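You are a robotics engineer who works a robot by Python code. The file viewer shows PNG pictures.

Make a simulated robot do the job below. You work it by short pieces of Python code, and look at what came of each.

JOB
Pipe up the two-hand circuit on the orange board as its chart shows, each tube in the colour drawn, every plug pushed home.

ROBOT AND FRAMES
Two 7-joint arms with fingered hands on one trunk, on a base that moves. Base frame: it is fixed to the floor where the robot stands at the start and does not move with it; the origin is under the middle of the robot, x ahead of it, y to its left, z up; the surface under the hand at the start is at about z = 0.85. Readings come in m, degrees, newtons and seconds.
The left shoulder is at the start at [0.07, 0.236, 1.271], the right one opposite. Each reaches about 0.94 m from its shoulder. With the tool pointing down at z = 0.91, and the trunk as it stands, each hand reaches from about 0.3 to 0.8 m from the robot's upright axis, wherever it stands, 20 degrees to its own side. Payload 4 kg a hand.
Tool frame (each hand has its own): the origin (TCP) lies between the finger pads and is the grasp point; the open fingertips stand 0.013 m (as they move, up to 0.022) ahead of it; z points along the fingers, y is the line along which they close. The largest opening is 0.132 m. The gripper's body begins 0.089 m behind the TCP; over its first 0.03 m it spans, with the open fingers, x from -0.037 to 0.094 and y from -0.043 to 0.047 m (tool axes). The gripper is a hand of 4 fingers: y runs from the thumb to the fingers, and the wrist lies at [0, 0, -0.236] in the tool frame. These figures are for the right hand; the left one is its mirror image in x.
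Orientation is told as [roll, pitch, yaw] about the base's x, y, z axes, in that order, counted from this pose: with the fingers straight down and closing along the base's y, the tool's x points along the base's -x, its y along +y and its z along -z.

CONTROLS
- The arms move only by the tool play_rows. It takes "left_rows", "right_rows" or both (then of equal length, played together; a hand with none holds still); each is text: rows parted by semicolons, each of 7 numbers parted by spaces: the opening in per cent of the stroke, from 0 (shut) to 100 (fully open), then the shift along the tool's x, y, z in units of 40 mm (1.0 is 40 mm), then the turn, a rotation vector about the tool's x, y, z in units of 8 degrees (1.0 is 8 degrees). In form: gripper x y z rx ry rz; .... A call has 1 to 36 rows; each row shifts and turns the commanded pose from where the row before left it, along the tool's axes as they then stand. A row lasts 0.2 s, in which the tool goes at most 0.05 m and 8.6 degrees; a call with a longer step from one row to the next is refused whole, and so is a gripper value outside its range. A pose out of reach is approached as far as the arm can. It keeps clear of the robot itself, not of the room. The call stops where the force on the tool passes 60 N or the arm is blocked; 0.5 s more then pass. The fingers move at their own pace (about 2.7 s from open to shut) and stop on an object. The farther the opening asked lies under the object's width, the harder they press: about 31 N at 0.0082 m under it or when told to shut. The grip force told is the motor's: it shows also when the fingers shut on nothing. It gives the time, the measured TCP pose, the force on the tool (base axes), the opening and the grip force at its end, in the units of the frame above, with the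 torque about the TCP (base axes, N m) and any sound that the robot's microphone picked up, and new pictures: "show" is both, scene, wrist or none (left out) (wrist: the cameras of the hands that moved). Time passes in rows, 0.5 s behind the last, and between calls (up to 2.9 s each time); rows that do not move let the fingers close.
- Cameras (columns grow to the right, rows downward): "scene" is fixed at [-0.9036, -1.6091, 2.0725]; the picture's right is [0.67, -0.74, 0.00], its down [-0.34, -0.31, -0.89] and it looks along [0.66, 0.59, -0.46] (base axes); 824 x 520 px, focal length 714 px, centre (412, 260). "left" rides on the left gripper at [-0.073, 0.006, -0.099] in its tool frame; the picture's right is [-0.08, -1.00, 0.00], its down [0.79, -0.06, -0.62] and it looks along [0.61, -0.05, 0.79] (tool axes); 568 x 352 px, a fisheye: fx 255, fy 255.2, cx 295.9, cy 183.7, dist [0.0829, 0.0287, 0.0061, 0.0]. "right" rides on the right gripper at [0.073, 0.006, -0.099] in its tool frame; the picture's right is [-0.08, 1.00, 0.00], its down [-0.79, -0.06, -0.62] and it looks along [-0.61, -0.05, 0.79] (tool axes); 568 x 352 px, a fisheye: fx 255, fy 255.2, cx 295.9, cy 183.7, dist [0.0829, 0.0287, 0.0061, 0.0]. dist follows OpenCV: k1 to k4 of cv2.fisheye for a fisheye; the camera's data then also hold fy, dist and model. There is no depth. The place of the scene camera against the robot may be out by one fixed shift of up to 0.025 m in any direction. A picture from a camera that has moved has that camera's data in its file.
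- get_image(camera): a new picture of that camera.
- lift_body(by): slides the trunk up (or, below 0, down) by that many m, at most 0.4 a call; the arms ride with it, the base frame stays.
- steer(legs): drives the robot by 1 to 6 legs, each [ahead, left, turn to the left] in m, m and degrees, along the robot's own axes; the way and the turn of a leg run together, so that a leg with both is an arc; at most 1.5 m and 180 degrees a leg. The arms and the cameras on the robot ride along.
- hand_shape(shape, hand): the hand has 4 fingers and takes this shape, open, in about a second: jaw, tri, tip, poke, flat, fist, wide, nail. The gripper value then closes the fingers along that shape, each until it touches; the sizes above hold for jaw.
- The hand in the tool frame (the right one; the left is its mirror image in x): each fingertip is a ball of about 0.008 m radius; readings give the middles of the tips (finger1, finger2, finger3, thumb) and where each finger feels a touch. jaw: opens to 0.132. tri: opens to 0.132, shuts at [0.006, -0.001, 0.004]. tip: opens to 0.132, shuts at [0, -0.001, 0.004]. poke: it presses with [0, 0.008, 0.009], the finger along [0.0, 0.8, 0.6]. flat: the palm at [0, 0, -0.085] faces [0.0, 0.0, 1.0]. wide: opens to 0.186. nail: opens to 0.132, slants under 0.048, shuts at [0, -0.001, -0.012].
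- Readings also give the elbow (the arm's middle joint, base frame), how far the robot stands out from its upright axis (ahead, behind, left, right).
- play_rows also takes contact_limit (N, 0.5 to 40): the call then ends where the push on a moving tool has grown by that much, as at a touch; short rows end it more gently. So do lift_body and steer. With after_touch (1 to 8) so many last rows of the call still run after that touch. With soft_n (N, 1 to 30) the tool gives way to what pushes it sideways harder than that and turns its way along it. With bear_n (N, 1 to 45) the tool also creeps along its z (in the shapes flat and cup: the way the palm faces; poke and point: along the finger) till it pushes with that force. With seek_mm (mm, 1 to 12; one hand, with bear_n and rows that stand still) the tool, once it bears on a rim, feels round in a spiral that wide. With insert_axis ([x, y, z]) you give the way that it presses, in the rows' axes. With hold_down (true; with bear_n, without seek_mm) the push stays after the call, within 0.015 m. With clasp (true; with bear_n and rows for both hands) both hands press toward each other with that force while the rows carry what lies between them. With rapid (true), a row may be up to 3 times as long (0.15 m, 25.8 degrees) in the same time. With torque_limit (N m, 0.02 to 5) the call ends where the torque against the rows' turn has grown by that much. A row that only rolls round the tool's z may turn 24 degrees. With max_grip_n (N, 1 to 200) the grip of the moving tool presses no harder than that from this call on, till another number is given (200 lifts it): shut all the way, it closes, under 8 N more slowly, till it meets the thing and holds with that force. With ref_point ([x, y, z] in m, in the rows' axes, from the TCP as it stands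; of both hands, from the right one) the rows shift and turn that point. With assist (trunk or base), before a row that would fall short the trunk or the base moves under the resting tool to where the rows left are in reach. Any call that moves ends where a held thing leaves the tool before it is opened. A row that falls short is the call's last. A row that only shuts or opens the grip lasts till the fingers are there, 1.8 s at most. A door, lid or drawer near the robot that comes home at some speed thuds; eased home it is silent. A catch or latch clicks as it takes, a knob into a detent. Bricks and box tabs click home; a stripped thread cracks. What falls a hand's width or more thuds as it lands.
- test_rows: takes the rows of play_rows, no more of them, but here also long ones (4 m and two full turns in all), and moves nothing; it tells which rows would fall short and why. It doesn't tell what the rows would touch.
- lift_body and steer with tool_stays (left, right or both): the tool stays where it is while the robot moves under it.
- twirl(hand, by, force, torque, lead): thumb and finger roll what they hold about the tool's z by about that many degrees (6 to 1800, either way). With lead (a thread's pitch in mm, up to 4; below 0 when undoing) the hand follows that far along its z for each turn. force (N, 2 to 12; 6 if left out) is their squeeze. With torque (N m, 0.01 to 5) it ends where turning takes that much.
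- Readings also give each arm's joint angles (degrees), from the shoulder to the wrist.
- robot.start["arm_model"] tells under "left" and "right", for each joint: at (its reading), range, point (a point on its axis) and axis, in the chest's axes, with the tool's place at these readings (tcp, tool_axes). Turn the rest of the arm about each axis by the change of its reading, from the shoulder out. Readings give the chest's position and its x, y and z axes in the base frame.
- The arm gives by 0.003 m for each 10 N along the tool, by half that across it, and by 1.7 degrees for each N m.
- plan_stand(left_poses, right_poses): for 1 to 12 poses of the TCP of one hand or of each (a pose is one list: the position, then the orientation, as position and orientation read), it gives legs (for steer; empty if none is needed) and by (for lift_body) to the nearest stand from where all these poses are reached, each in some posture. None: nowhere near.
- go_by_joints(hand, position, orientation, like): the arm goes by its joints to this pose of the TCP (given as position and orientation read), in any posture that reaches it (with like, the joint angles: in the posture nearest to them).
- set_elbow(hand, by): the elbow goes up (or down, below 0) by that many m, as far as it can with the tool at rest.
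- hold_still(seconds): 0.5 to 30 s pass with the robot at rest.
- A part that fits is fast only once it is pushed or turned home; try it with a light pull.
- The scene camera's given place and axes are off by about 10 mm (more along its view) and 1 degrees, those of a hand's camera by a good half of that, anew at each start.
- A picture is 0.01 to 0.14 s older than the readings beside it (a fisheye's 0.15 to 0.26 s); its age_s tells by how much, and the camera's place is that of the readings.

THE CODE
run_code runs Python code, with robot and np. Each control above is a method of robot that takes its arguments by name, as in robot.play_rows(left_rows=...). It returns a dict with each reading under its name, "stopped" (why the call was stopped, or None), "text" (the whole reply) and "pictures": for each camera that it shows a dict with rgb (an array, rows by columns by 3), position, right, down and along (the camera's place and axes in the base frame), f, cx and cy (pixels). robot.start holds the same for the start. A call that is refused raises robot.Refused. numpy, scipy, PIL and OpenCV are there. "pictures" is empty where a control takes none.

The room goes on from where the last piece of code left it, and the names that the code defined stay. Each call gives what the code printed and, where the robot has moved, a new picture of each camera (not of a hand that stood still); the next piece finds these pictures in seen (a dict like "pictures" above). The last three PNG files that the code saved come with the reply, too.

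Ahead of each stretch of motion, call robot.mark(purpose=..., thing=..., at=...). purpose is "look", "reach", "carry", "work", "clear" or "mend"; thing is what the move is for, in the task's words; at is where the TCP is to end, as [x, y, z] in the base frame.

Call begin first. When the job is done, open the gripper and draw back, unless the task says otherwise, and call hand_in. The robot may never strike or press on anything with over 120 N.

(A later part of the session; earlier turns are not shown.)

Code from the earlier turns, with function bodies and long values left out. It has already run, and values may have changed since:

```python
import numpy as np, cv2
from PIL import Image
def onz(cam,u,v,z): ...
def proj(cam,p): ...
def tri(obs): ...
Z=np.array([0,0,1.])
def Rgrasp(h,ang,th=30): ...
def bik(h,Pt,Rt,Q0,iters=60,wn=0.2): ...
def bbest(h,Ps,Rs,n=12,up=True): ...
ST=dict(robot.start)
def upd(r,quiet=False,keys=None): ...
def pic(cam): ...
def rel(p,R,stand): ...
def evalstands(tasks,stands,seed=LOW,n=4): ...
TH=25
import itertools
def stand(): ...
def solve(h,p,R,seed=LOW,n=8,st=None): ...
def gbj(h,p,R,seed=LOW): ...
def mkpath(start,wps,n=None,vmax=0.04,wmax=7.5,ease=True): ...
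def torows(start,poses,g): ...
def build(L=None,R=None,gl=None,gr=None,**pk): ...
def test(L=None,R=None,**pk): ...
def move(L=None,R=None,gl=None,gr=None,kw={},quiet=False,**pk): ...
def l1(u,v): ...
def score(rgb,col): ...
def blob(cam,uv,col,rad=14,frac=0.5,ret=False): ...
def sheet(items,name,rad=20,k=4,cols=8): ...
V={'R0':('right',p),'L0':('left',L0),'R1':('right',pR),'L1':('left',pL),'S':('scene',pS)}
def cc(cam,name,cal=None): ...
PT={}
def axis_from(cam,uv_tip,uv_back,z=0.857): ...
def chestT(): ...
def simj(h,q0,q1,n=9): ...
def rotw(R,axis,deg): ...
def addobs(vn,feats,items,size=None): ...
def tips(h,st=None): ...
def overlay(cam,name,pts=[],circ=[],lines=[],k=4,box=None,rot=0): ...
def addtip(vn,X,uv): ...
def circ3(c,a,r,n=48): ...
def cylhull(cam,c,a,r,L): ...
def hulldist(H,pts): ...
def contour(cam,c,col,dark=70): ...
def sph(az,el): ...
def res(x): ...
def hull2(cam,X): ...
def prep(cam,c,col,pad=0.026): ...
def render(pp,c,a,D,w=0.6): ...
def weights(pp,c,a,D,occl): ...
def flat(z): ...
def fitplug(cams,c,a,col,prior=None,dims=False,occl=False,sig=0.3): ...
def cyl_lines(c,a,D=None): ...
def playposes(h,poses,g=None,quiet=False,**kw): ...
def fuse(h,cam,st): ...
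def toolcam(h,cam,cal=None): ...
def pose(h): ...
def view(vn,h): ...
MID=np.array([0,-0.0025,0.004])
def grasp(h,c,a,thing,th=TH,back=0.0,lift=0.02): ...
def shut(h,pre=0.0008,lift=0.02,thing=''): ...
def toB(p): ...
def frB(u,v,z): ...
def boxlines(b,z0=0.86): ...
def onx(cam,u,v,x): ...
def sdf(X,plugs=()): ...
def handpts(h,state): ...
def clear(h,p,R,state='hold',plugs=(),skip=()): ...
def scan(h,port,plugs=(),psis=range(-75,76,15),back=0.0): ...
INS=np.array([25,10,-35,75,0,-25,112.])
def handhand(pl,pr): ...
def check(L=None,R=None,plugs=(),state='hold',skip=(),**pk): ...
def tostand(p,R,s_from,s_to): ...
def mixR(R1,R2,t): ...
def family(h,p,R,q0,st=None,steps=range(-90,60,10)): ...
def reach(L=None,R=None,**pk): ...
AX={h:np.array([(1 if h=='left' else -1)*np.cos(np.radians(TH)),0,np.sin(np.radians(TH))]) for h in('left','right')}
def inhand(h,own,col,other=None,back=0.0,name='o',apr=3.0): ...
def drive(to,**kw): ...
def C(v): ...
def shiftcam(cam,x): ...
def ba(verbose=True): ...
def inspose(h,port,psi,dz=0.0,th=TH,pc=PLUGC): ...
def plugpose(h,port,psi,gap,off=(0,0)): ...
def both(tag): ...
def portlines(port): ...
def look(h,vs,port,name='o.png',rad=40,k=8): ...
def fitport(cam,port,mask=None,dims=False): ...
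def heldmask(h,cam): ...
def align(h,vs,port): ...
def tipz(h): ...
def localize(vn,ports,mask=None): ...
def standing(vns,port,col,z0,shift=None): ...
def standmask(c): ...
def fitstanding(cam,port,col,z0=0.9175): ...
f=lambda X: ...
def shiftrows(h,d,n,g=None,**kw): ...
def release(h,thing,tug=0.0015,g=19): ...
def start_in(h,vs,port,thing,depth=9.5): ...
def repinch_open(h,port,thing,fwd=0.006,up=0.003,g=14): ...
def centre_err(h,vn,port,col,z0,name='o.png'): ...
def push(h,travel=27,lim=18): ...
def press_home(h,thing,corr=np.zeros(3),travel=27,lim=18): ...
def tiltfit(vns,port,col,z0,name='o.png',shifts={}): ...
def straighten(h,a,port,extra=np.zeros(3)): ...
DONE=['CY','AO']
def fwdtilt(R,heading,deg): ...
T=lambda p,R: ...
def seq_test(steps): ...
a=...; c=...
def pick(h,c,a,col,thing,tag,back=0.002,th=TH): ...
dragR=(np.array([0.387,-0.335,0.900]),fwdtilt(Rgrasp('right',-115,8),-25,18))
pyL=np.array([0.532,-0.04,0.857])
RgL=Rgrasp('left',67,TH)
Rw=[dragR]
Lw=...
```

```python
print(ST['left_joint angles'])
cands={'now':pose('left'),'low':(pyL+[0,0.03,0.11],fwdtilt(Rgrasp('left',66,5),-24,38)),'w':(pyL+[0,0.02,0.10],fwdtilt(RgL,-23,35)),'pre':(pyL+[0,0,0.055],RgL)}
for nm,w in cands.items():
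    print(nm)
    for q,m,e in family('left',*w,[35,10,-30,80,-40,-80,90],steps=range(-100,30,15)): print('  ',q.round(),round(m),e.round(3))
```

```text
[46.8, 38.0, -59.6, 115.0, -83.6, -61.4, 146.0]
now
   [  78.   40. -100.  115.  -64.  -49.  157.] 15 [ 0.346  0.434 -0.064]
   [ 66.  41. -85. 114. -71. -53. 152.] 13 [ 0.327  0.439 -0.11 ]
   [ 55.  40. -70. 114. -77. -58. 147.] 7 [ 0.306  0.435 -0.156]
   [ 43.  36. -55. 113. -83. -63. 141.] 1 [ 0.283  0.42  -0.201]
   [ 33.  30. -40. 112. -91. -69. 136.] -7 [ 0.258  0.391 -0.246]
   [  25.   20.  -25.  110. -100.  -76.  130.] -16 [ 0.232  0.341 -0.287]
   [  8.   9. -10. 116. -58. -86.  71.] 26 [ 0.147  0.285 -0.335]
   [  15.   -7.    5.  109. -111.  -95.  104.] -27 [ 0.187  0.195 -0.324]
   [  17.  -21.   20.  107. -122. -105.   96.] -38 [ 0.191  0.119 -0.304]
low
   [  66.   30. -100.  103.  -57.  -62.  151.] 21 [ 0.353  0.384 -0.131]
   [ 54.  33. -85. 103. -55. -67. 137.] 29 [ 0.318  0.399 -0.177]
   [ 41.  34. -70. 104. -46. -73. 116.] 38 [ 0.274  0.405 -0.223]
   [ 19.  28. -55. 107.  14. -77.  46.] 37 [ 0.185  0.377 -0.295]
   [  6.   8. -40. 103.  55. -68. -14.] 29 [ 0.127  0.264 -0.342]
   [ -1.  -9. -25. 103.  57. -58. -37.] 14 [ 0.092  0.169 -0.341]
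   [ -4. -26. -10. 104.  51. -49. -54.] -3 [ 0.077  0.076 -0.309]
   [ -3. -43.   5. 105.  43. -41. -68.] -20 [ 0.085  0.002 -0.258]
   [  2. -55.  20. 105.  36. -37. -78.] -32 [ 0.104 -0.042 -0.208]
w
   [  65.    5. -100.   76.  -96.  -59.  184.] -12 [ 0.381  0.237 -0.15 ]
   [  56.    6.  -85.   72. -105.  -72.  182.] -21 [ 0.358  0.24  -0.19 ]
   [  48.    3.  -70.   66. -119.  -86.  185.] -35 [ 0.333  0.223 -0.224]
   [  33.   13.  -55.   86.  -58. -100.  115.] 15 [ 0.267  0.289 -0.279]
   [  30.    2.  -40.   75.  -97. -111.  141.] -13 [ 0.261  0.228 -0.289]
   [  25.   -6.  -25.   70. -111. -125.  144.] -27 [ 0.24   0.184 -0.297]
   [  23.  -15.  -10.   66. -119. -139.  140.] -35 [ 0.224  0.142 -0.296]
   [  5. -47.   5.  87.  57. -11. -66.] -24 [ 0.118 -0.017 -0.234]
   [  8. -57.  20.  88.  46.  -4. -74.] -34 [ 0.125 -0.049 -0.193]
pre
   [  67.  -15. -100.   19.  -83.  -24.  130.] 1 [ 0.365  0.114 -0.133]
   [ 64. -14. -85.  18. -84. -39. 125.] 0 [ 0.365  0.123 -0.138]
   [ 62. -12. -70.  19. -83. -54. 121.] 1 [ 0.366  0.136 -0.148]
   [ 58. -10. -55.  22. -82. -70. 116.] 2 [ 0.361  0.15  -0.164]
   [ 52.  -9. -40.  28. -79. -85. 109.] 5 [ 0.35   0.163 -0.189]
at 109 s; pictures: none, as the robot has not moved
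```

```python
pre=(pyL+[0,0,0.055],RgL)
opts={'a':[cands['low'],pre],
'b':[(pyL+[0,0.05,0.10],fwdtilt(Rgrasp('left',66,0),-24,35)),pre],
'c':[(pyL+[0,0.05,0.085],fwdtilt(Rgrasp('left',66,0),-24,25)),pre],
'd':[(pyL+[0,0.04,0.10],fwdtilt(Rgrasp('left',66,0),-24,45)),(pyL+[0,0.02,0.07],fwdtilt(Rgrasp('left',66,10),-24,22)),pre]}
for k,Lw in opts.items():
    rows,G,paths=build(Lw,Rw,n=13)
    print(k,min(clear('left',*p_,'open')[0] for p_ in paths['left']),reach(Lw,Rw,n=13));print('   ',reach(Lw+[(pyL+[0,0,0.005],RgL)],Rw,n=15))
```

```text
a (62.9, 'board', 'sp-1') every row is in reach
    every row is in reach
b (62.9, 'board', 'sp-1') every row is in reach
    left hand would fall short: row 14 (row 14: the arm would meet the robot's body; short by 0.009 m and 0.0 degrees; the last pose is in reach with the trunk moved by -0.1 m; with assist the robot looks for a place from which the rows are in reach)
c (62.9, 'board', 'sp-1') every row is in reach
    every row is in reach
d (62.9, 'board', 'sp-1') every row is in reach
    every row is in reach
at 109 s; pictures: scene
```

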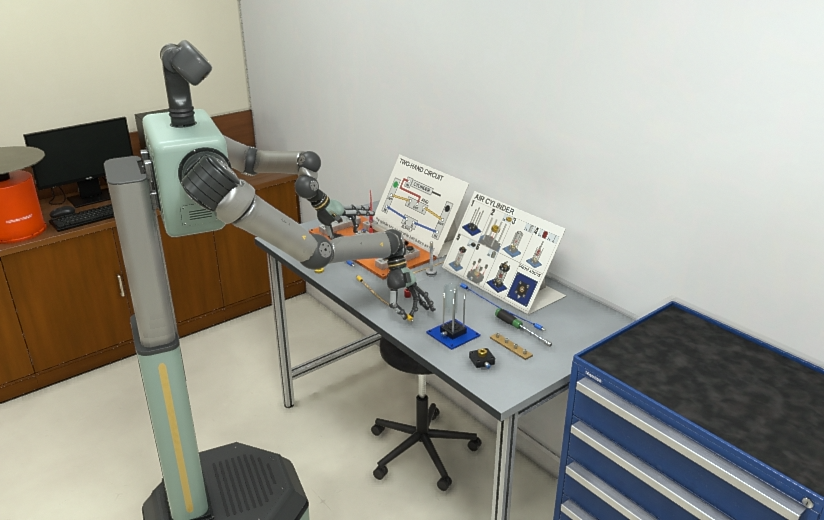

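```python
dragR=(np.array([0.385,-0.322,0.900]),fwdtilt(Rgrasp('right',-114,8),-24,18));Rw=[dragR]
pyL=np.array([0.526,-0.024,0.857]);RgL=Rgrasp('left',67,TH)
Lw=[(pyL+[0,0.025,0.11],fwdtilt(Rgrasp('left',66,5),-24,38)),(pyL+[0,0,0.055],RgL)]
t=reach(Lw,Rw,n=13);print(t)
if t.startswith('every'):
    robot.mark(purpose='reach',thing='left plug of the front yellow tube',at=pyL.tolist())
    move(Lw,Rw,n=13)
    cam=view('L27','left')
    uv=blob(cam,proj(cam,pyL),'yellow',rad=60);c=onz(cam,*uv,0.857);print(uv,c)
    c,a,D,sd=fitplug([cam],c,sph(np.radians(67),0),'yellow',prior=flat(0.857));print(c,np.degrees(np.arctan2(a[1],a[0])))
    overlay(cam,'o.png',[c],[(t,0.008) for t in cam['ft']@cam['tool'][1].T+cam['tool'][0]],cyl_lines(c,a),box=(200,30,420,200),k=4)
```

```text
every row is in reach
t 113.2 stopped None
  left [0.526, -0.025, 0.9131] [0.2, 24.7, -112.9] F [0.4, -0.6, 0.2] T [0.0, -0.05, 0.01] w 0.0252 g 0.1 q [72, -6, -112, 44, -84, -13, 147]
  right [0.3844, -0.3216, 0.8995] [18.0, -7.7, -116.5] F [-0.1, -0.7, 0.9] T [0.02, 0.0, -0.01] w 0.0064 g 14.2 q [9, 16, -16, 95, -40, -82, 58]
   {'right_touch': [None, [0.0008, 0.0042, 0.0058], None, [0.0017, -0.0085, 0.0068]], "left joints allow a turn about the tool's z of": [330.0, -20.0], "right joints allow a turn about the tool's z of": [230.0, -330.0]}
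   err left [ 0.  -1.   1.1] mm 0.4 deg
   err right [-0.6  0.4 -0.5] mm 0.2 deg
[268.8495  89.591 ] [ 0.5504 -0.0364  0.857 ]
[ 0.5494 -0.038   0.857 ] 55.46333327218335
at 113 s; pictures: scene, right, left, o.png
```

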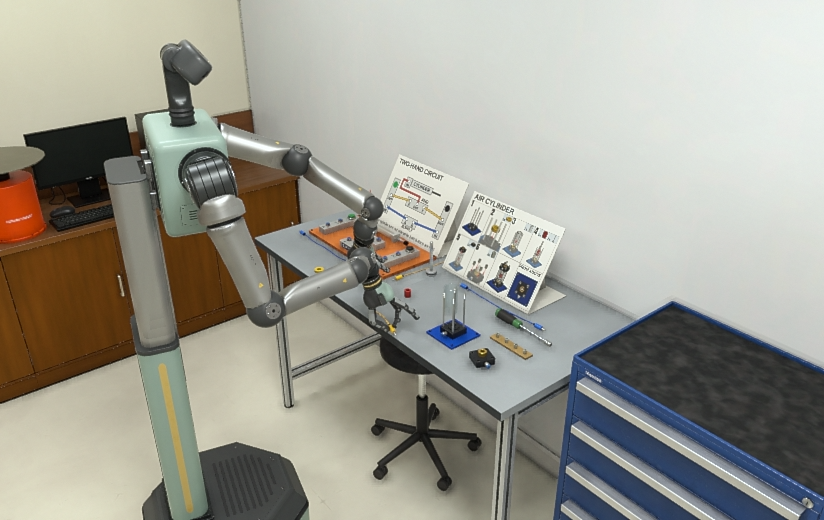

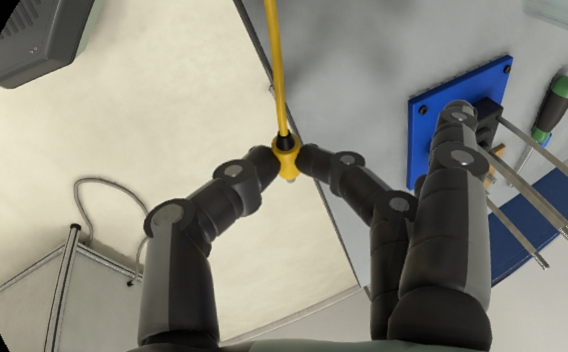

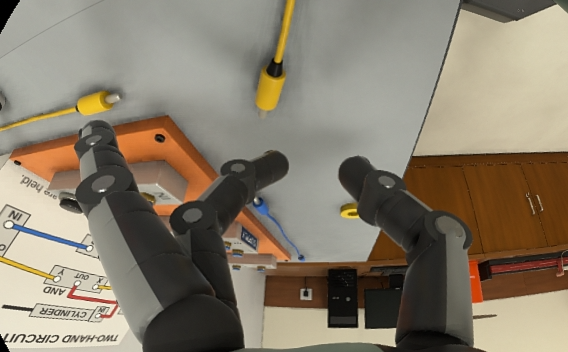

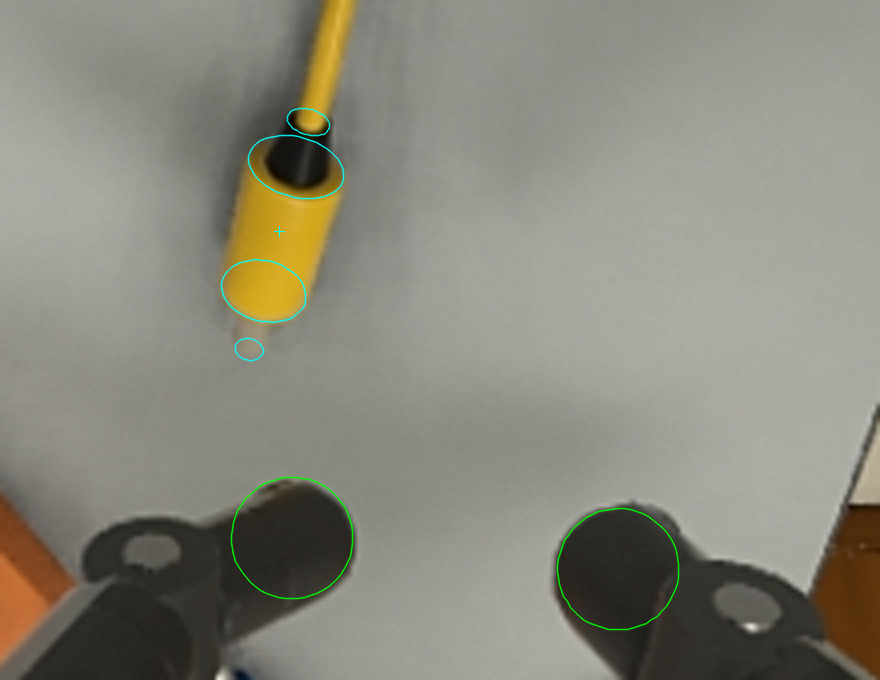

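```python
RgL=Rgrasp('left',55.5,TH);tg=c-0.002*a;tg[2]=0.861;tcp=tg-RgL@MID
print(clear('left',tcp,RgL,'open')[:3],handhand((tcp,RgL),pose('right')))
print(reach(L=[(tcp+[0,0,0.025],RgL),(tcp-[0,0,0.004],RgL)],n=8))
for q,m,e in family('left',tcp,RgL,ST['left_joint angles'],steps=range(-140,-20,15)): print('  ',q.round(),round(m),e.round(3))
```

```text
[(39.4, 'board', 'sp-1'), (40.2, 'rcyl', 'sp+1'), (78.7, 'K', 'sp-1')] (98, 'body', 'cam')
every row is in reach
   [ 59. -14. -80.  13. -68. -47. 101.] 9 [ 0.353  0.123 -0.163]
   [ 55.  -9. -65.  22. -66. -62.  95.] 14 [ 0.352  0.154 -0.182]
   [ 48.  -5. -50.  33. -57. -78.  82.] 18 [ 0.334  0.181 -0.216]
at 113 s; pictures: scene
```

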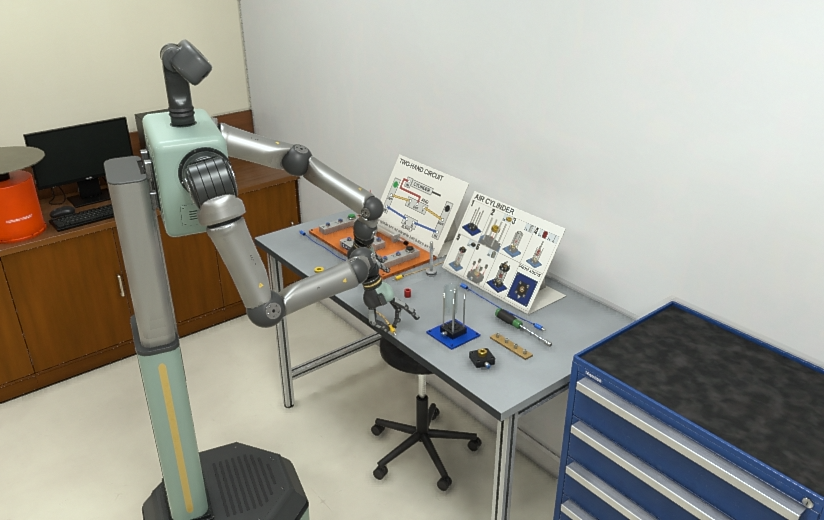

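```python
robot.mark(purpose='reach',thing='left plug of the front yellow tube',at=tcp.tolist())
move(L=[(tcp+[0,0,0.024],RgL)],n=4)
cam=view('L28','left')
c,a,D,sd=fitplug([cam],c,a,'yellow',prior=flat(0.857));print(c,np.degrees(np.arctan2(a[1],a[0])))
pick('left',c,a,'yellow','left plug of the front yellow tube','L29')
```

```text
t 114.9 stopped None
  left [0.5496, -0.0427, 0.8849] [0.0, 25.2, -124.6] F [0.0, -0.3, 0.6] T [-0.02, -0.04, 0.0] w 0.0252 g 0.0 q [69, -12, -118, 32, -76, -12, 131]
   {'right_touch': [None, [0.0012, 0.0041, 0.0062], None, [0.0013, -0.0084, 0.0071]], "left joints allow a turn about the tool's z of": [320.0, -50.0]}
   err left [ 0.2 -0.2 -3.7] mm 0.2 deg
[ 0.5486 -0.0393  0.857 ] 55.20087962521759
t 117.1 stopped stopped in row 8 (left hand): the force on the tool changed by as much as was asked; the commanded pose now lies on the row's line, as far along as the tool got
  left [0.5478, -0.045, 0.8653] [-0.1, 25.2, -124.6] F [0.1, -0.6, 0.1] T [0.01, -0.03, -0.01] w 0.0266 g 0.1 q [65, -17, -121, 20, -74, -9, 126]
   {'right_touch': [None, [0.0011, 0.0041, 0.0062], None, [0.0012, -0.0087, 0.0073]], "left joints allow a turn about the tool's z of": [310.0, -60.0], 'stopped in row 8 (left hand)': "the force on the tool changed by as much as was asked; the commanded pose now lies on the row's line, as far along as the tool got"}
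plug in tool [ 0.0028 -0.0035  0.0106] [ 0.9055 -0.0087  0.4242] touch None
t 119.0 stopped None
  left [0.5482, -0.0459, 0.8655] [0.0, 25.2, -124.6] F [-0.2, -0.2, 1.2] T [-0.02, 0.01, 0.02] w 0.0103 g 14.4 q [65, -17, -121, 19, -74, -9, 125]
   {'left_mean force': [-0.32, 0.59, 1.71], 'left_touch': [None, [-0.0005, 0.0045, 0.0061], None, [-0.0003, -0.0076, 0.0048]], 'right_mean force': [-0.1, -0.26, -0.17], 'right_touch': [None, [0.0009, 0.0046, 0.0061], None, [0.0009, -0.0091, 0.0066]], "left joints allow a turn about the tool's z of": [310.0, -60.0]}
t 120.3 stopped None
  left [0.5483, -0.0435, 0.8855] [0.0, 25.2, -124.5] F [0.3, 0.1, 0.0] T [0.0, 0.0, 0.01] w 0.009 g 13.9 q [69, -12, -117, 32, -77, -13, 131]
   {'left_touch': [None, [-0.0005, 0.0034, 0.007], None, [-0.0011, -0.0088, 0.0058]], 'right_touch': [None, [0.0012, 0.005, 0.0062], None, [0.0012, -0.0069, 0.0067]], "left joints allow a turn about the tool's z of": [320.0, -50.0]}
[[-0.023, 0.0879, -0.0011], [0.0001, 0.0094, 0.0054], [0.0234, 0.0796, 0.0034], [-0.0001, -0.0141, 0.0025]]
at 120 s; pictures: scene, left, o.png
```

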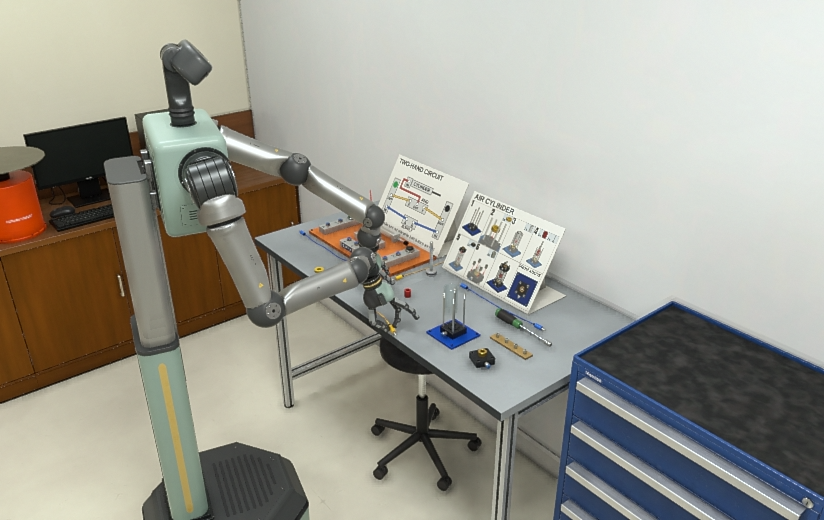

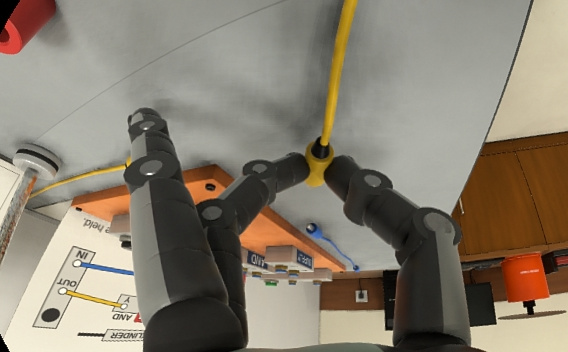

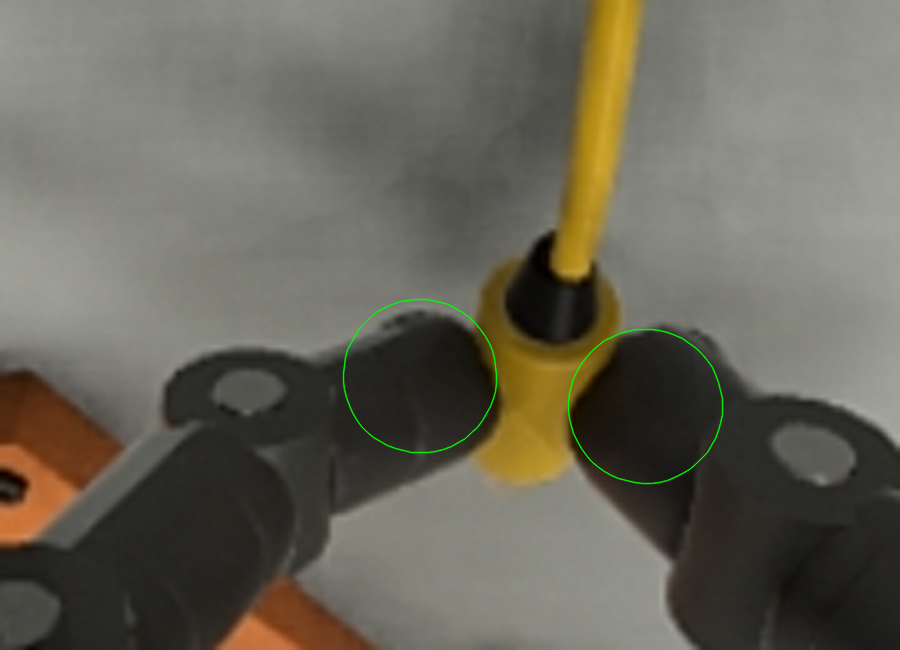

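```python
ARCH=[]
def arch(p1,p2,z0=0.934,L=0.297):
    a_=np.r_[PT[p1][:2],0];b_=np.r_[PT[p2][:2],0];d=np.linalg.norm(b_-a_);e=(b_-a_)/d
    t=np.linspace(0,np.pi,40)
    for H in np.arange(0.05,0.2,0.002):
        X=a_+np.outer(d/2*(1-np.sign(np.cos(t))*np.abs(np.cos(t))**0.9),e)+np.outer(z0+H*np.sin(t)**0.9,Z)
        if np.linalg.norm(np.diff(X,axis=0),axis=1).sum()>L:break
    return X
ARCH.append(('redarch',arch('AO','CY')))
_sdf0=sdf
def sdf(X,plugs=()):
    o=_sdf0(X,plugs)
    for k in list(o):
        if k[0]=='T' and k[1:] in plugs: o.pop(k)
    for nm,A_ in ARCH: o[nm]=np.linalg.norm(X[:,None]-A_[None],axis=2).min(1)-0.002
    return o
overlay(C('L24'),'o.png',[],[],[ARCH[0][1]],k=2)
PIN=np.array([0,-0.001,0.003])
def scan2(h,port,psis,up=0.005):
    print(h,port)
    for psi in psis:
        p1,R=inspose(h,port,psi,dz=0.010+0.002);p2,R=inspose(h,port,psi,dz=up,pc=PIN)
        print('  ',psi,'start',clear(h,p1,R,'hold',DONE,[port])[0],'home',clear(h,p2,R,'hold',DONE,[port])[:2],'open',clear(h,p2,R,'open',DONE,[port])[0])
scan2('right','X',range(-20,11,5));scan2('left','gOUT',range(-60,1,15))
for psl in (-30,-45,-55): print(psl,handhand(inspose('left','gOUT',psl,0.04),inspose('right','X',-5,0.005)))
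```

```text
right X
   -20 start (12.9, 'AND', 'sp-1') home [(1.9, 'AND', 'sp-1'), (9.0, 'A', 'sp-1')] open (3.7, 'B', 'sp-1')
   -15 start (10.2, 'AND', 'sp-1') home [(0.1, 'AND', 'sp-1'), (11.0, 'A', 'sp-1')] open (6.9, 'B', 'sp-1')
   -10 start (9.6, 'AND', 'sp-1') home [(0.1, 'AND', 'sp-1'), (12.9, 'A', 'sp-1')] open (7.2, 'AND', 'sp-1')
   -5 start (9.6, 'AND', 'sp-1') home [(0.1, 'AND', 'sp-1'), (7.1, 'Y', 'sp-1')] open (5.6, 'AND', 'sp-1')
   0 start (5.8, 'Y', 'sp-1') home [(0.1, 'AND', 'sp-1'), (1.4, 'Y', 'sp-1')] open (2.9, 'PAO', 'mid')
   5 start (1.0, 'Y', 'sp-1') home [(-2.2, 'Y', 'sp-1'), (0.1, 'AND', 'sp-1')] open (-2.9, 'Y', 'sp-1')
   10 start (-0.9, 'Y', 'sp-1') home [(-1.9, 'Y', 'sp-1'), (0.1, 'AND', 'sp-1')] open (-6.4, 'Y', 'sp-1')
left gOUT
   -60 start (27.5, 'gIN', 'th') home [(18.6, 'gIN', 'th'), (20.5, 'G', 'th')] open (16.6, 'gIN', 'th')
   -45 start (26.8, 'gIN', 'th') home [(19.0, 'gIN', 'th'), (20.5, 'G', 'th')] open (18.3, 'gIN', 'th')
   -30 start (28.7, 'gIN', 'th') home [(20.5, 'G', 'th'), (22.5, 'gIN', 'th')] open (20.5, 'G', 'th')
   -15 start (30.0, 'G', 'th') home [(20.5, 'G', 'th'), (29.4, 'gIN', 'th')] open (20.5, 'G', 'th')
   0 start (30.0, 'G', 'th') home [(20.5, 'G', 'th'), (29.8, 'board', 'sp-1')] open (20.5, 'G', 'th')
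-30 (56, 'th', 'th')
-45 (65, 'th', 'th')
-55 (68, 'th', 'th')
at 120 s; pictures: o.png
```

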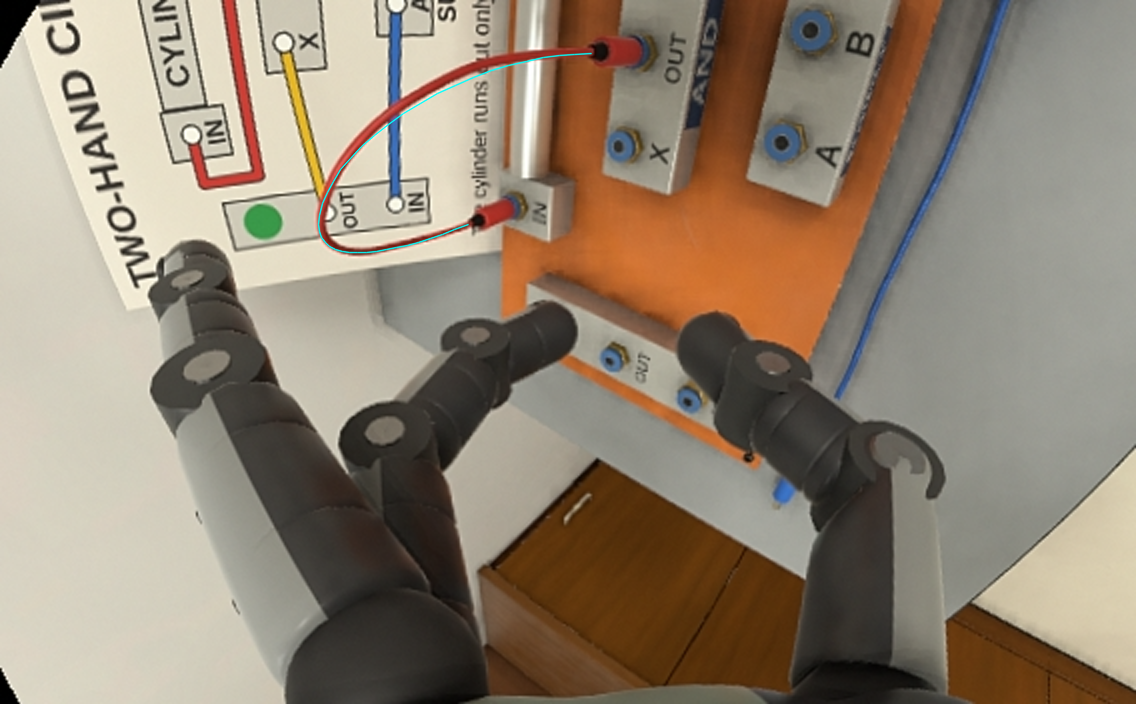

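```python
tasks=[('left',*inspose('left','gOUT',-40)),('right',*inspose('right','X',-12)),('left',*inspose('left','gOUT',-40,0.08)),('right',*inspose('right','X',-12,0.08))]
stands=list(itertools.product([0.04,0.1,0.16],[0.2,0.28,0.36,0.44],[-24,-16,-8],[1.44]))
sc,Q=evalstands(tasks,stands,INS)
for i in np.argsort(-sc.min(1))[:12]: print(stands[i],sc[i].round(),Q[i,:2].round().astype(int).tolist())
```

```text
(0.16, 0.44, -8, 1.44) [45. 26. 42. 29.] [[19, 22, -40, 73, -16, -5, 116], [15, 3, -48, 68, 49, -28, 112]]
(0.1, 0.44, -8, 1.44) [40. 21. 39. 28.] [[28, 17, -39, 57, -20, 1, 114], [24, -2, -46, 53, 43, -25, 117]]
(0.16, 0.44, -16, 1.44) [51. 21. 47. 26.] [[11, 28, -34, 80, -13, -5, 118], [20, -2, -55, 60, 46, -27, 115]]
(0.16, 0.36, -8, 1.44) [52. 18. 49. 20.] [[16, 29, -35, 75, -20, 1, 118], [20, -5, -59, 57, 56, -31, 116]]
(0.16, 0.44, -24, 1.44) [50. 14. 45. 20.] [[2, 34, -27, 86, -8, -5, 122], [25, -9, -62, 50, 42, -26, 120]]
(0.1, 0.44, -16, 1.44) [47. 13. 45. 21.] [[20, 24, -32, 66, -19, -1, 116], [30, -10, -53, 40, 39, -23, 122]]
(0.1, 0.36, -8, 1.44) [47. 13. 46. 20.] [[26, 24, -35, 60, -25, 5, 115], [30, -10, -57, 40, 48, -28, 125]]
(0.16, 0.36, -16, 1.44) [52. 12. 49. 18.] [[6, 36, -28, 82, -17, 1, 120], [25, -11, -67, 48, 52, -31, 122]]
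(0.04, 0.44, -8, 1.44) [29. 12. 36. 21.] [[42, 9, -42, 31, -23, 12, 112], [37, -11, -41, 26, 36, -16, 123]]
(0.16, 0.28, -8, 1.44) [54.  8. 46. 14.] [[13, 36, -31, 74, -25, 8, 118], [28, -15, -74, 40, 59, -38, 129]]
(0.16, 0.36, -24, 1.44) [52.  5. 45. 12.] [[-7, 29, -3, 86, -26, -1, 112], [29, -18, -76, 37, 47, -31, 130]]
(0.1, 0.36, -16, 1.44) [54.  3. 49. 13.] [[16, 31, -27, 68, -23, 4, 118], [37, -20, -73, 22, 40, -31, 143]]
at 120 s; pictures: none, as the robot has not moved
```

```python
stands=list(itertools.product([0.06,0.1,0.14],[0.2,0.26,0.32,0.38],[-4,4,12,20],[1.44]))
sc,Q=evalstands(tasks,stands,INS)
for i in np.argsort(-sc.min(1))[:14]: print(stands[i],sc[i].round(),Q[i,:2].round().astype(int).tolist())
print([onz(C('S'),*uv,0.0).round(2) for uv in ((300,296),(150,348),(10,398),(289,408))])
```

```text
(0.1, 0.38, 4, 1.44) [31. 25. 34. 25.] [[39, 8, -48, 41, -26, 10, 112], [19, 2, -43, 60, 52, -29, 114]]
(0.14, 0.38, 12, 1.44) [27. 27. 30. 24.] [[39, 4, -54, 43, -25, 9, 112], [6, 4, -30, 76, 56, -26, 104]]
(0.14, 0.38, 4, 1.44) [37. 27. 37. 24.] [[31, 14, -47, 56, -24, 4, 113], [14, 4, -44, 68, 57, -30, 110]]
(0.14, 0.38, -4, 1.44) [45. 22. 43. 24.] [[24, 22, -40, 66, -22, 1, 115], [19, -1, -52, 60, 54, -30, 114]]
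(0.14, 0.32, 20, 1.44) [19. 23. 26. 19.] [[48, -4, -68, 25, -26, 23, 117], [4, 0, -24, 76, 61, -22, 100]]
(0.1, 0.32, 4, 1.44) [37. 19. 39. 20.] [[39, 14, -47, 41, -30, 13, 111], [25, -4, -51, 50, 57, -31, 119]]
(0.1, 0.38, -4, 1.44) [41. 19. 41. 26.] [[31, 18, -40, 54, -25, 5, 113], [25, -4, -50, 50, 49, -28, 119]]
(0.1, 0.32, 12, 1.44) [19. 24. 31. 20.] [[50, 0, -68, 21, -22, 27, 122], [19, 2, -42, 60, 60, -31, 114]]
(0.14, 0.32, 12, 1.44) [32. 22. 35. 19.] [[39, 9, -52, 44, -29, 12, 111], [11, -1, -36, 68, 62, -25, 104]]
(0.14, 0.32, 4, 1.44) [42. 21. 42. 18.] [[31, 19, -44, 57, -28, 7, 113], [19, -2, -51, 59, 62, -31, 113]]
(0.1, 0.38, 12, 1.44) [16. 29. 26. 26.] [[50, -6, -73, 18, -16, 26, 127], [14, 7, -36, 68, 55, -30, 112]]
(0.1, 0.26, 12, 1.44) [17. 18. 35. 16.] [[52, 4, -74, 19, -21, 34, 126], [26, -5, -50, 47, 63, -34, 120]]
(0.14, 0.32, -4, 1.44) [50. 15. 45. 18.] [[22, 27, -37, 67, -26, 6, 116], [24, -8, -61, 50, 58, -33, 120]]
(0.14, 0.26, 20, 1.44) [21. 18. 31. 15.] [[50, 0, -72, 23, -26, 30, 119], [10, -5, -29, 67, 66, -21, 102]]
[array([1.27, 1.28, 0.  ]), array([0.41, 1.44, 0.  ]), array([-0.23,  1.55,  0.  ]), array([0.58, 0.53, 0.  ])]
at 120 s; pictures: none, as the robot has not moved
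```

```python
HELD={h:(np.array([(0.002 if h=='left' else -0.002),-0.003,0.0095]),AX[h]) for h in('left','right')}
SB2=(0.12,0.38,0);T=lambda p,R: tostand(p,R,stand(),SB2)
eL=T(*plugpose('left','gOUT',-40,0.085,(-0.08,0.025)));eR=T(*plugpose('right','X',-12,0.075,(-0.09,0.0)));print(eL[0],eR[0],pose('left')[0],pose('right')[0])
Lw=[(pose('left')[0]+[0.0,-0.02,0.04],fwdtilt(Rgrasp('left',55,10),-35,25)),eL]
Rw=[(pose('right')[0]+[0.03,0.025,0.045],mixR(pose('right')[1],eR[1],0.35)),eR]
check(Lw,Rw,plugs=DONE)
seq_test([(Lw,Rw),([T(*plugpose('left','gOUT',-40,0.04,(0,0.02)))],[T(*plugpose('right','X',-12,0.02,(-0.03,0))),T(*plugpose('right','X',-12,-0.02))])])
```

```text
[ 0.5597 -0.1029  1.0183] [ 0.4657 -0.2504  1.0083] [ 0.5483 -0.0426  0.8858] [ 0.3844 -0.3217  0.8994]
0 d 0.323 el [1, 17] (88, 'cam', 'cam') [(42.5, 'board', 'sp-1'), (67.2, 'rods', 'sp-1')]
1 d 0.311 el [5, 21] (83, 'cam', 'cam') [(52.8, 'rcyl', 'sp+1'), (67.8, 'rods', 'sp-1')]
2 d 0.299 el [8, 25] (81, 'cam', 'cam') [(60.4, 'rcyl', 'sp+1'), (69.5, 'rods', 'sp-1')]
3 d 0.287 el [11, 29] (82, 'cam', 'cam') [(72.8, 'rcyl', 'sp+1'), (72.2, 'rods', 'sp-1')]
4 d 0.276 el [15, 33] (84, 'cam', 'cam') [(86.4, 'rcyl', 'sp+1'), (75.8, 'rods', 'sp-1')]
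5 d 0.265 el [21, 38] (86, 'cam', 'cam') [(97.5, 'rcyl', 'sp+1'), (75.9, 'rods', 'sp+1')]
6 d 0.254 el [28, 42] (91, 'cam', 'cam') [(108.4, 'board', 'mid'), (76.8, 'rods', 'sp+1')]
7 d 0.243 el [34, 47] (97, 'cam', 'cam') [(115.0, 'board', 'mid'), (79.0, 'rods', 'sp+1')]
8 d 0.233 el [41, 52] (105, 'cam', 'cam') [(118.6, 'K', 'sp-1'), (82.8, 'rods', 'sp+1')]
9 d 0.223 el [47, 57] (113, 'cam', 'cam') [(119.6, 'K', 'sp-1'), (87.9, 'rods', 'sp+1')]
10 d 0.214 el [54, 61] (122, 'cam', 'cam') [(120.4, 'K', 'sp-1'), (93.8, 'rods', 'sp+1')]
11 d 0.204 el [60, 66] (130, 'th', 'th') [(121.1, 'K', 'sp-1'), (100.3, 'rods', 'sp+1')]
12 d 0.196 el [67, 72] (118, 'th', 'th') [(121.5, 'K', 'sp-1'), (107.3, 'rods', 'sp+1')]
13 d 0.187 el [73, 77] (106, 'th', 'th') [(121.9, 'K', 'sp-1'), (114.6, 'rods', 'sp+1')]
14 d 0.179 el [80, 82] (96, 'th', 'th') [(122.2, 'K', 'sp-1'), (122.1, 'rods', 'sp+1')]
15 d 0.172 el [86, 87] (86, 'th', 'th') [(122.6, 'K', 'sp-1'), (129.8, 'rods', 'sp+1')]
16 d 0.168 el [90, 89] (82, 'th', 'th') [(122.9, 'K', 'sp-1'), (133.7, 'rods', 'sp+1')]
every row is in reach
step ends at row 8; step ends at row 10; ['every row is in reach']
at 120 s; pictures: scene
```

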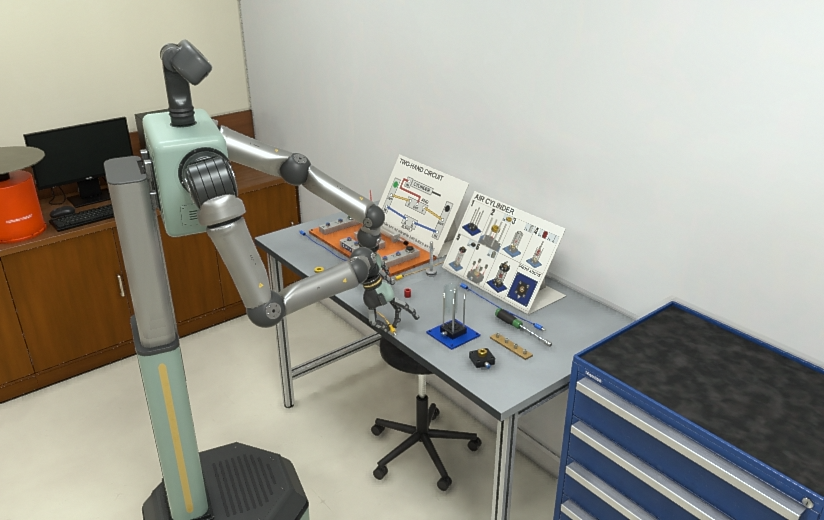

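```python
Lw=[(pose('left')[0]+[0.002,-0.006,0.04],fwdtilt(Rgrasp('left',55,3),-35,25)),eL]
Rw=[(pose('right')[0]+[0.006,0.008,0.04],mixR(pose('right')[1],eR[1],0.38)),eR]
t=reach(Lw,Rw,n=18);print(t)
if t.startswith('every'):
    robot.mark(purpose='carry',thing='front yellow tube',at=plugpose('right','X',-12,0.075,(-0.09,0.0))[0].tolist())
    move(Lw,Rw,n=18)
    vs=both('30')
    rows,G,paths=build([pose('left')],[pose('right')])
    drive(SB2)
    vs=both('31')
    for h,own,oth in (('left','L31','R31'),('right','R31','L31')):
        inhand(h,own,'yellow',back=0.003,name='a');HELD[h]=inhand(h,own,'yellow',oth,back=0.003,name='o'+h)
```

```text
every row is in reach
t 125.0 stopped None
  left [0.5618, -0.1036, 1.019] [-0.6, -64.9, -72.4] F [0.6, 0.1, -0.1] T [0.02, 0.03, 0.03] w 0.0088 g 13.8 q [54, 46, -94, 96, 4, -6, 153]
  right [0.4646, -0.2466, 1.0105] [0.6, 65.1, 136.1] F [0.6, 0.0, 0.4] T [0.01, 0.01, 0.03] w 0.0063 g 4.7 q [6, 2, -48, 94, 72, -32, 85]
   {'left_touch': [None, [-0.0009, 0.0036, 0.0057], None, [-0.0009, -0.0081, 0.0056]], 'right_touch': [None, [0.001, 0.0045, 0.0082], None, [0.0025, -0.0074, 0.0069]], "left joints allow a turn about the tool's z of": [350.0, -80.0], "right joints allow a turn about the tool's z of": [70.0, -260.0]}
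   err left [ 2.1 -0.7  0.7] mm 0.4 deg
   err right [-1.1  3.8  2.2] mm 0.4 deg
leg [ 0.09   0.301 23.6  ]
t 129.0 stopped stopped in leg 1: the held thing left the tool; the commanded pose is now the measured one
  left [0.7436, 0.4201, 1.018] [-0.5, -64.9, -49.1] F [-0.5, -0.6, 0.8] T [0.02, -0.01, 0.0] w 0.0088 g 13.9 q [54, 46, -94, 95, 4, -6, 153]
  right [0.7116, 0.2512, 1.0104] [0.1, 65.1, 158.6] F [0.7, -0.2, -0.2] T [0.01, 0.01, 0.01] w 0.0 g 20.0 q [6, 2, -48, 94, 72, -32, 85]
   {'left_touch': [None, [-0.0012, 0.0044, 0.0058], None, [-0.0008, -0.0079, 0.0061]], 'heard': 'thud', 'stopped in leg 1': 'the held thing left the tool; the commanded pose is now the measured one'}
(0.1262, 0.3755, -0.5, 1.443)
left c [ 0.6 -2.8 10.9] a [ 0.912 -0.011  0.411] pitch 24.3 side -0.7 tip [26.1 -3.1 22.4] sd [0.11 0.2  0.36 0.12 0.15]
left c [-0.3 -2.8  9.2] a [ 0.909 -0.028  0.416] pitch 24.6 side -1.6 tip [25.1 -3.6 20.9] sd [0.04 0.04 0.04 0.08 0.12]
right c [-6.2 -4.2 10. ] a [-0.779 -0.194  0.597] pitch 36.6 side -11.2 tip [-28.   -9.6  26.7] sd [0.95 0.31 1.57 0.49 0.21]
right c [-9.1  6.8 12.3] a [-0.777  0.547  0.311] pitch 18.1 side 33.2 tip [-30.9  22.2  21. ] sd [0.05 0.09 0.1  0.1  0.15]
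at 129 s; pictures: scene, right, left, oleft.png, a.png, oright.png
```

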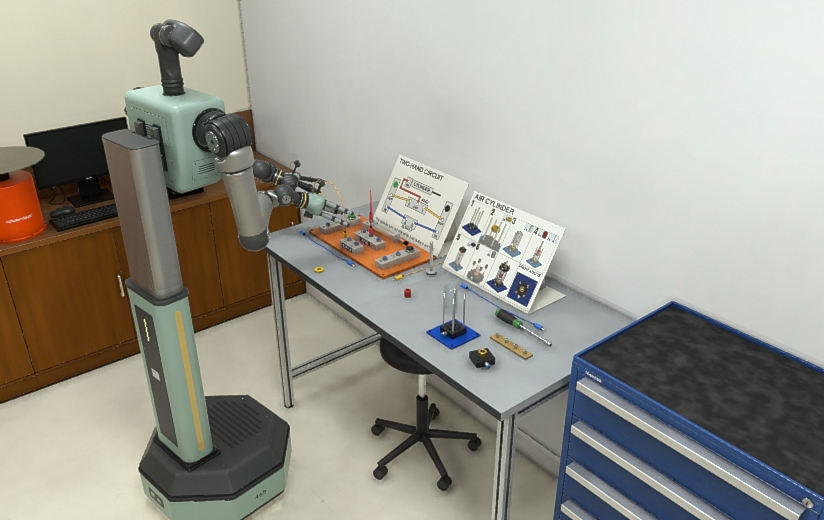

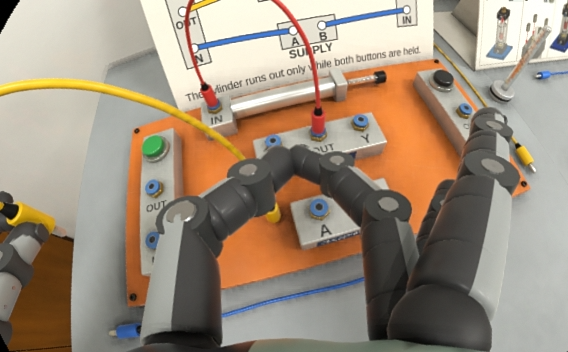

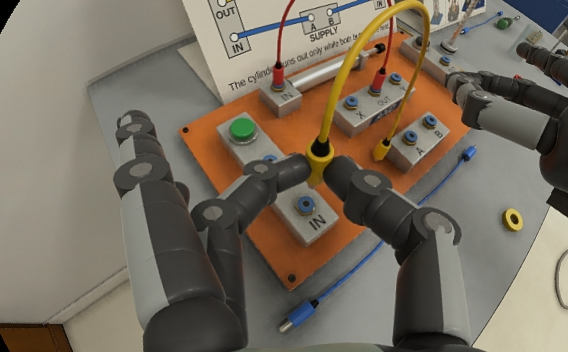

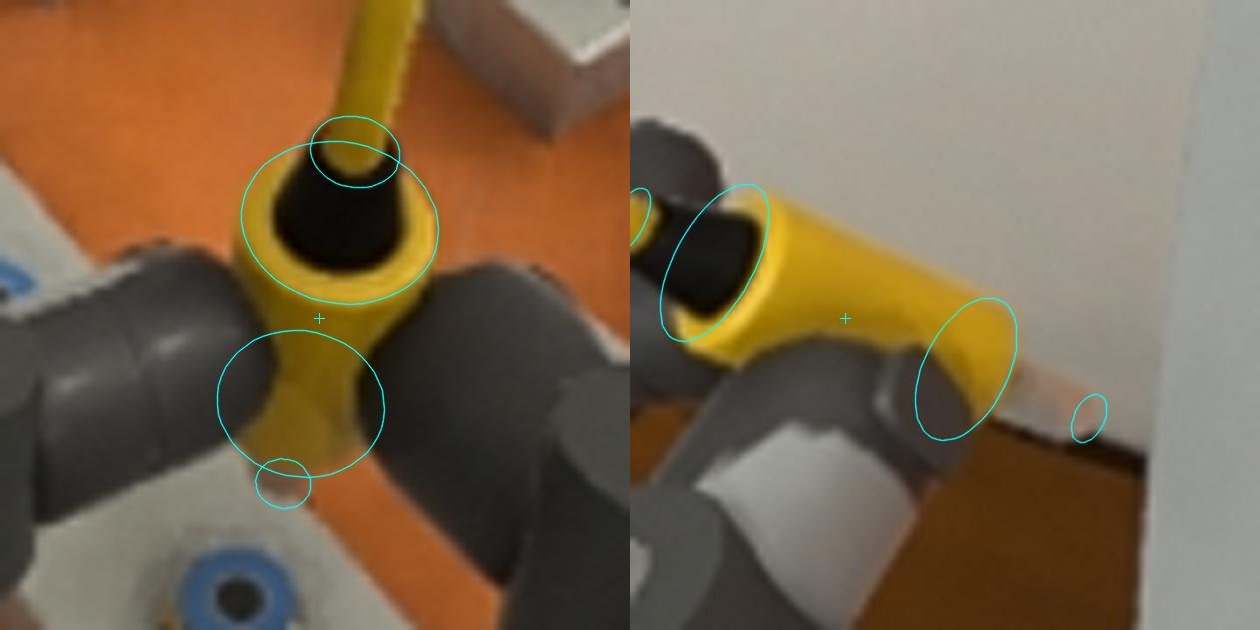

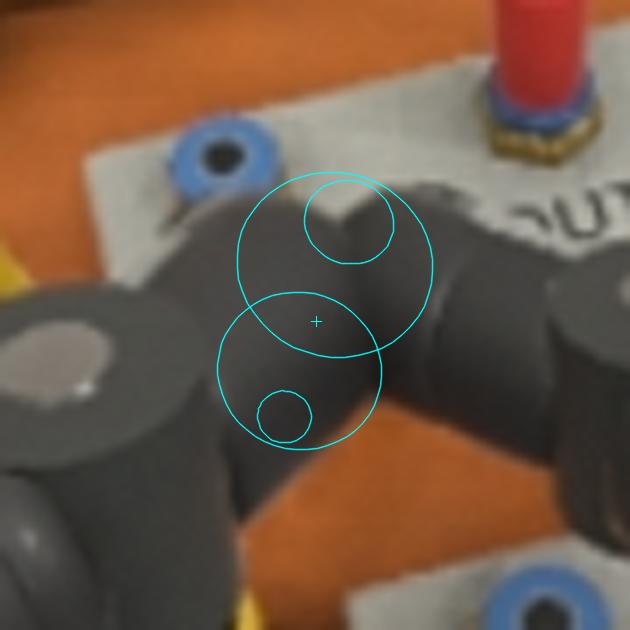

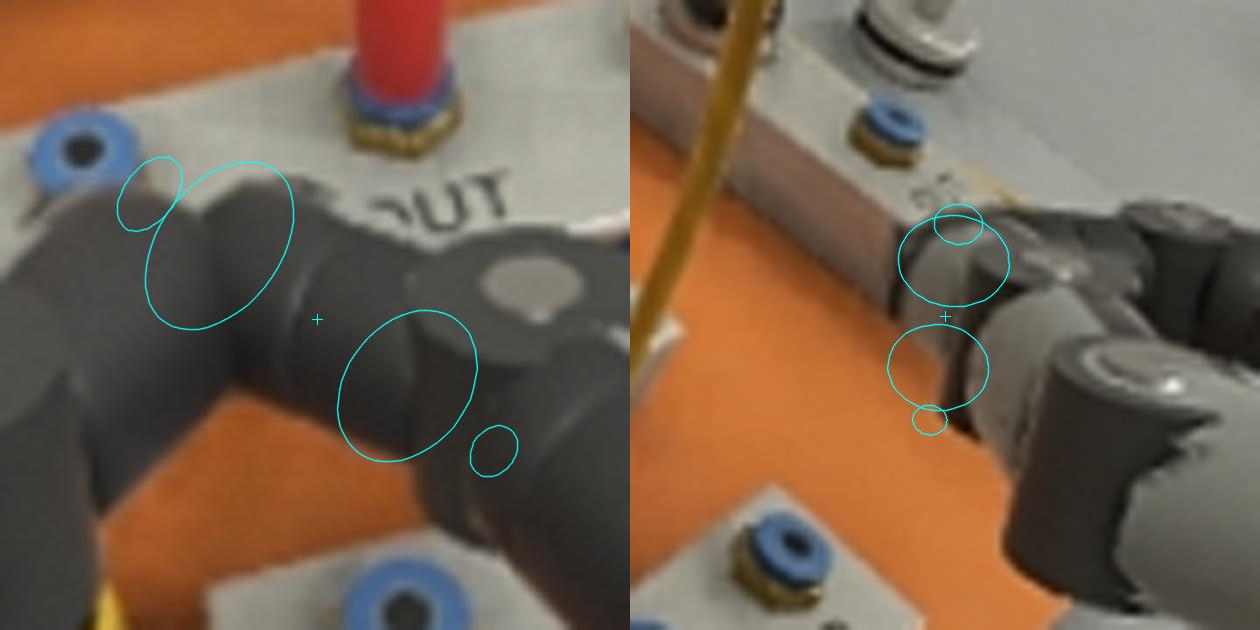

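```python
X,e=tri([(C('L31'),381,151),(C('R31'),273,213)]);print(X,toB(X),e)
c,a,D,sd=fitplug([C('L31'),C('R31')],X,-Z,'yellow',occl=True);print(c,toB(c),a)
tiles=[]
for v in ('L31','R31'):
    cam=C(v);u,w=proj(cam,c).round().astype(int);overlay(cam,'tmp.jpg',[],[],cyl_lines(c,a),box=(u-35,w-35,u+35,w+35),k=8);tiles.append(np.array(Image.open('tmp.jpg')))
Image.fromarray(np.hstack(tiles)).save('o.png')
Image.fromarray(np.hstack([cv2.resize(V[v][1]['rgb'][110:200,240:340],None,fx=6,fy=6,interpolation=cv2.INTER_CUBIC) for v in('R26b','R30')])).save('o2.png')
print(toB(pose('left')[0]),toB(pose('right')[0]),ST['left_finger_force'])
```

```text
[0.7399 0.2696 0.8887] [-0.0757  0.068   0.8887] [[0.1, 0.2], [-0.0, -0.2]]
[0.7406 0.2704 0.8935] [-0.0752  0.0689  0.8935] [-0.0454  0.0255 -0.9986]
[-0.0949  0.2172  1.0184] [-0.0997  0.0455  1.0096] 13.9
at 129 s; pictures: o.png, o2.png
```

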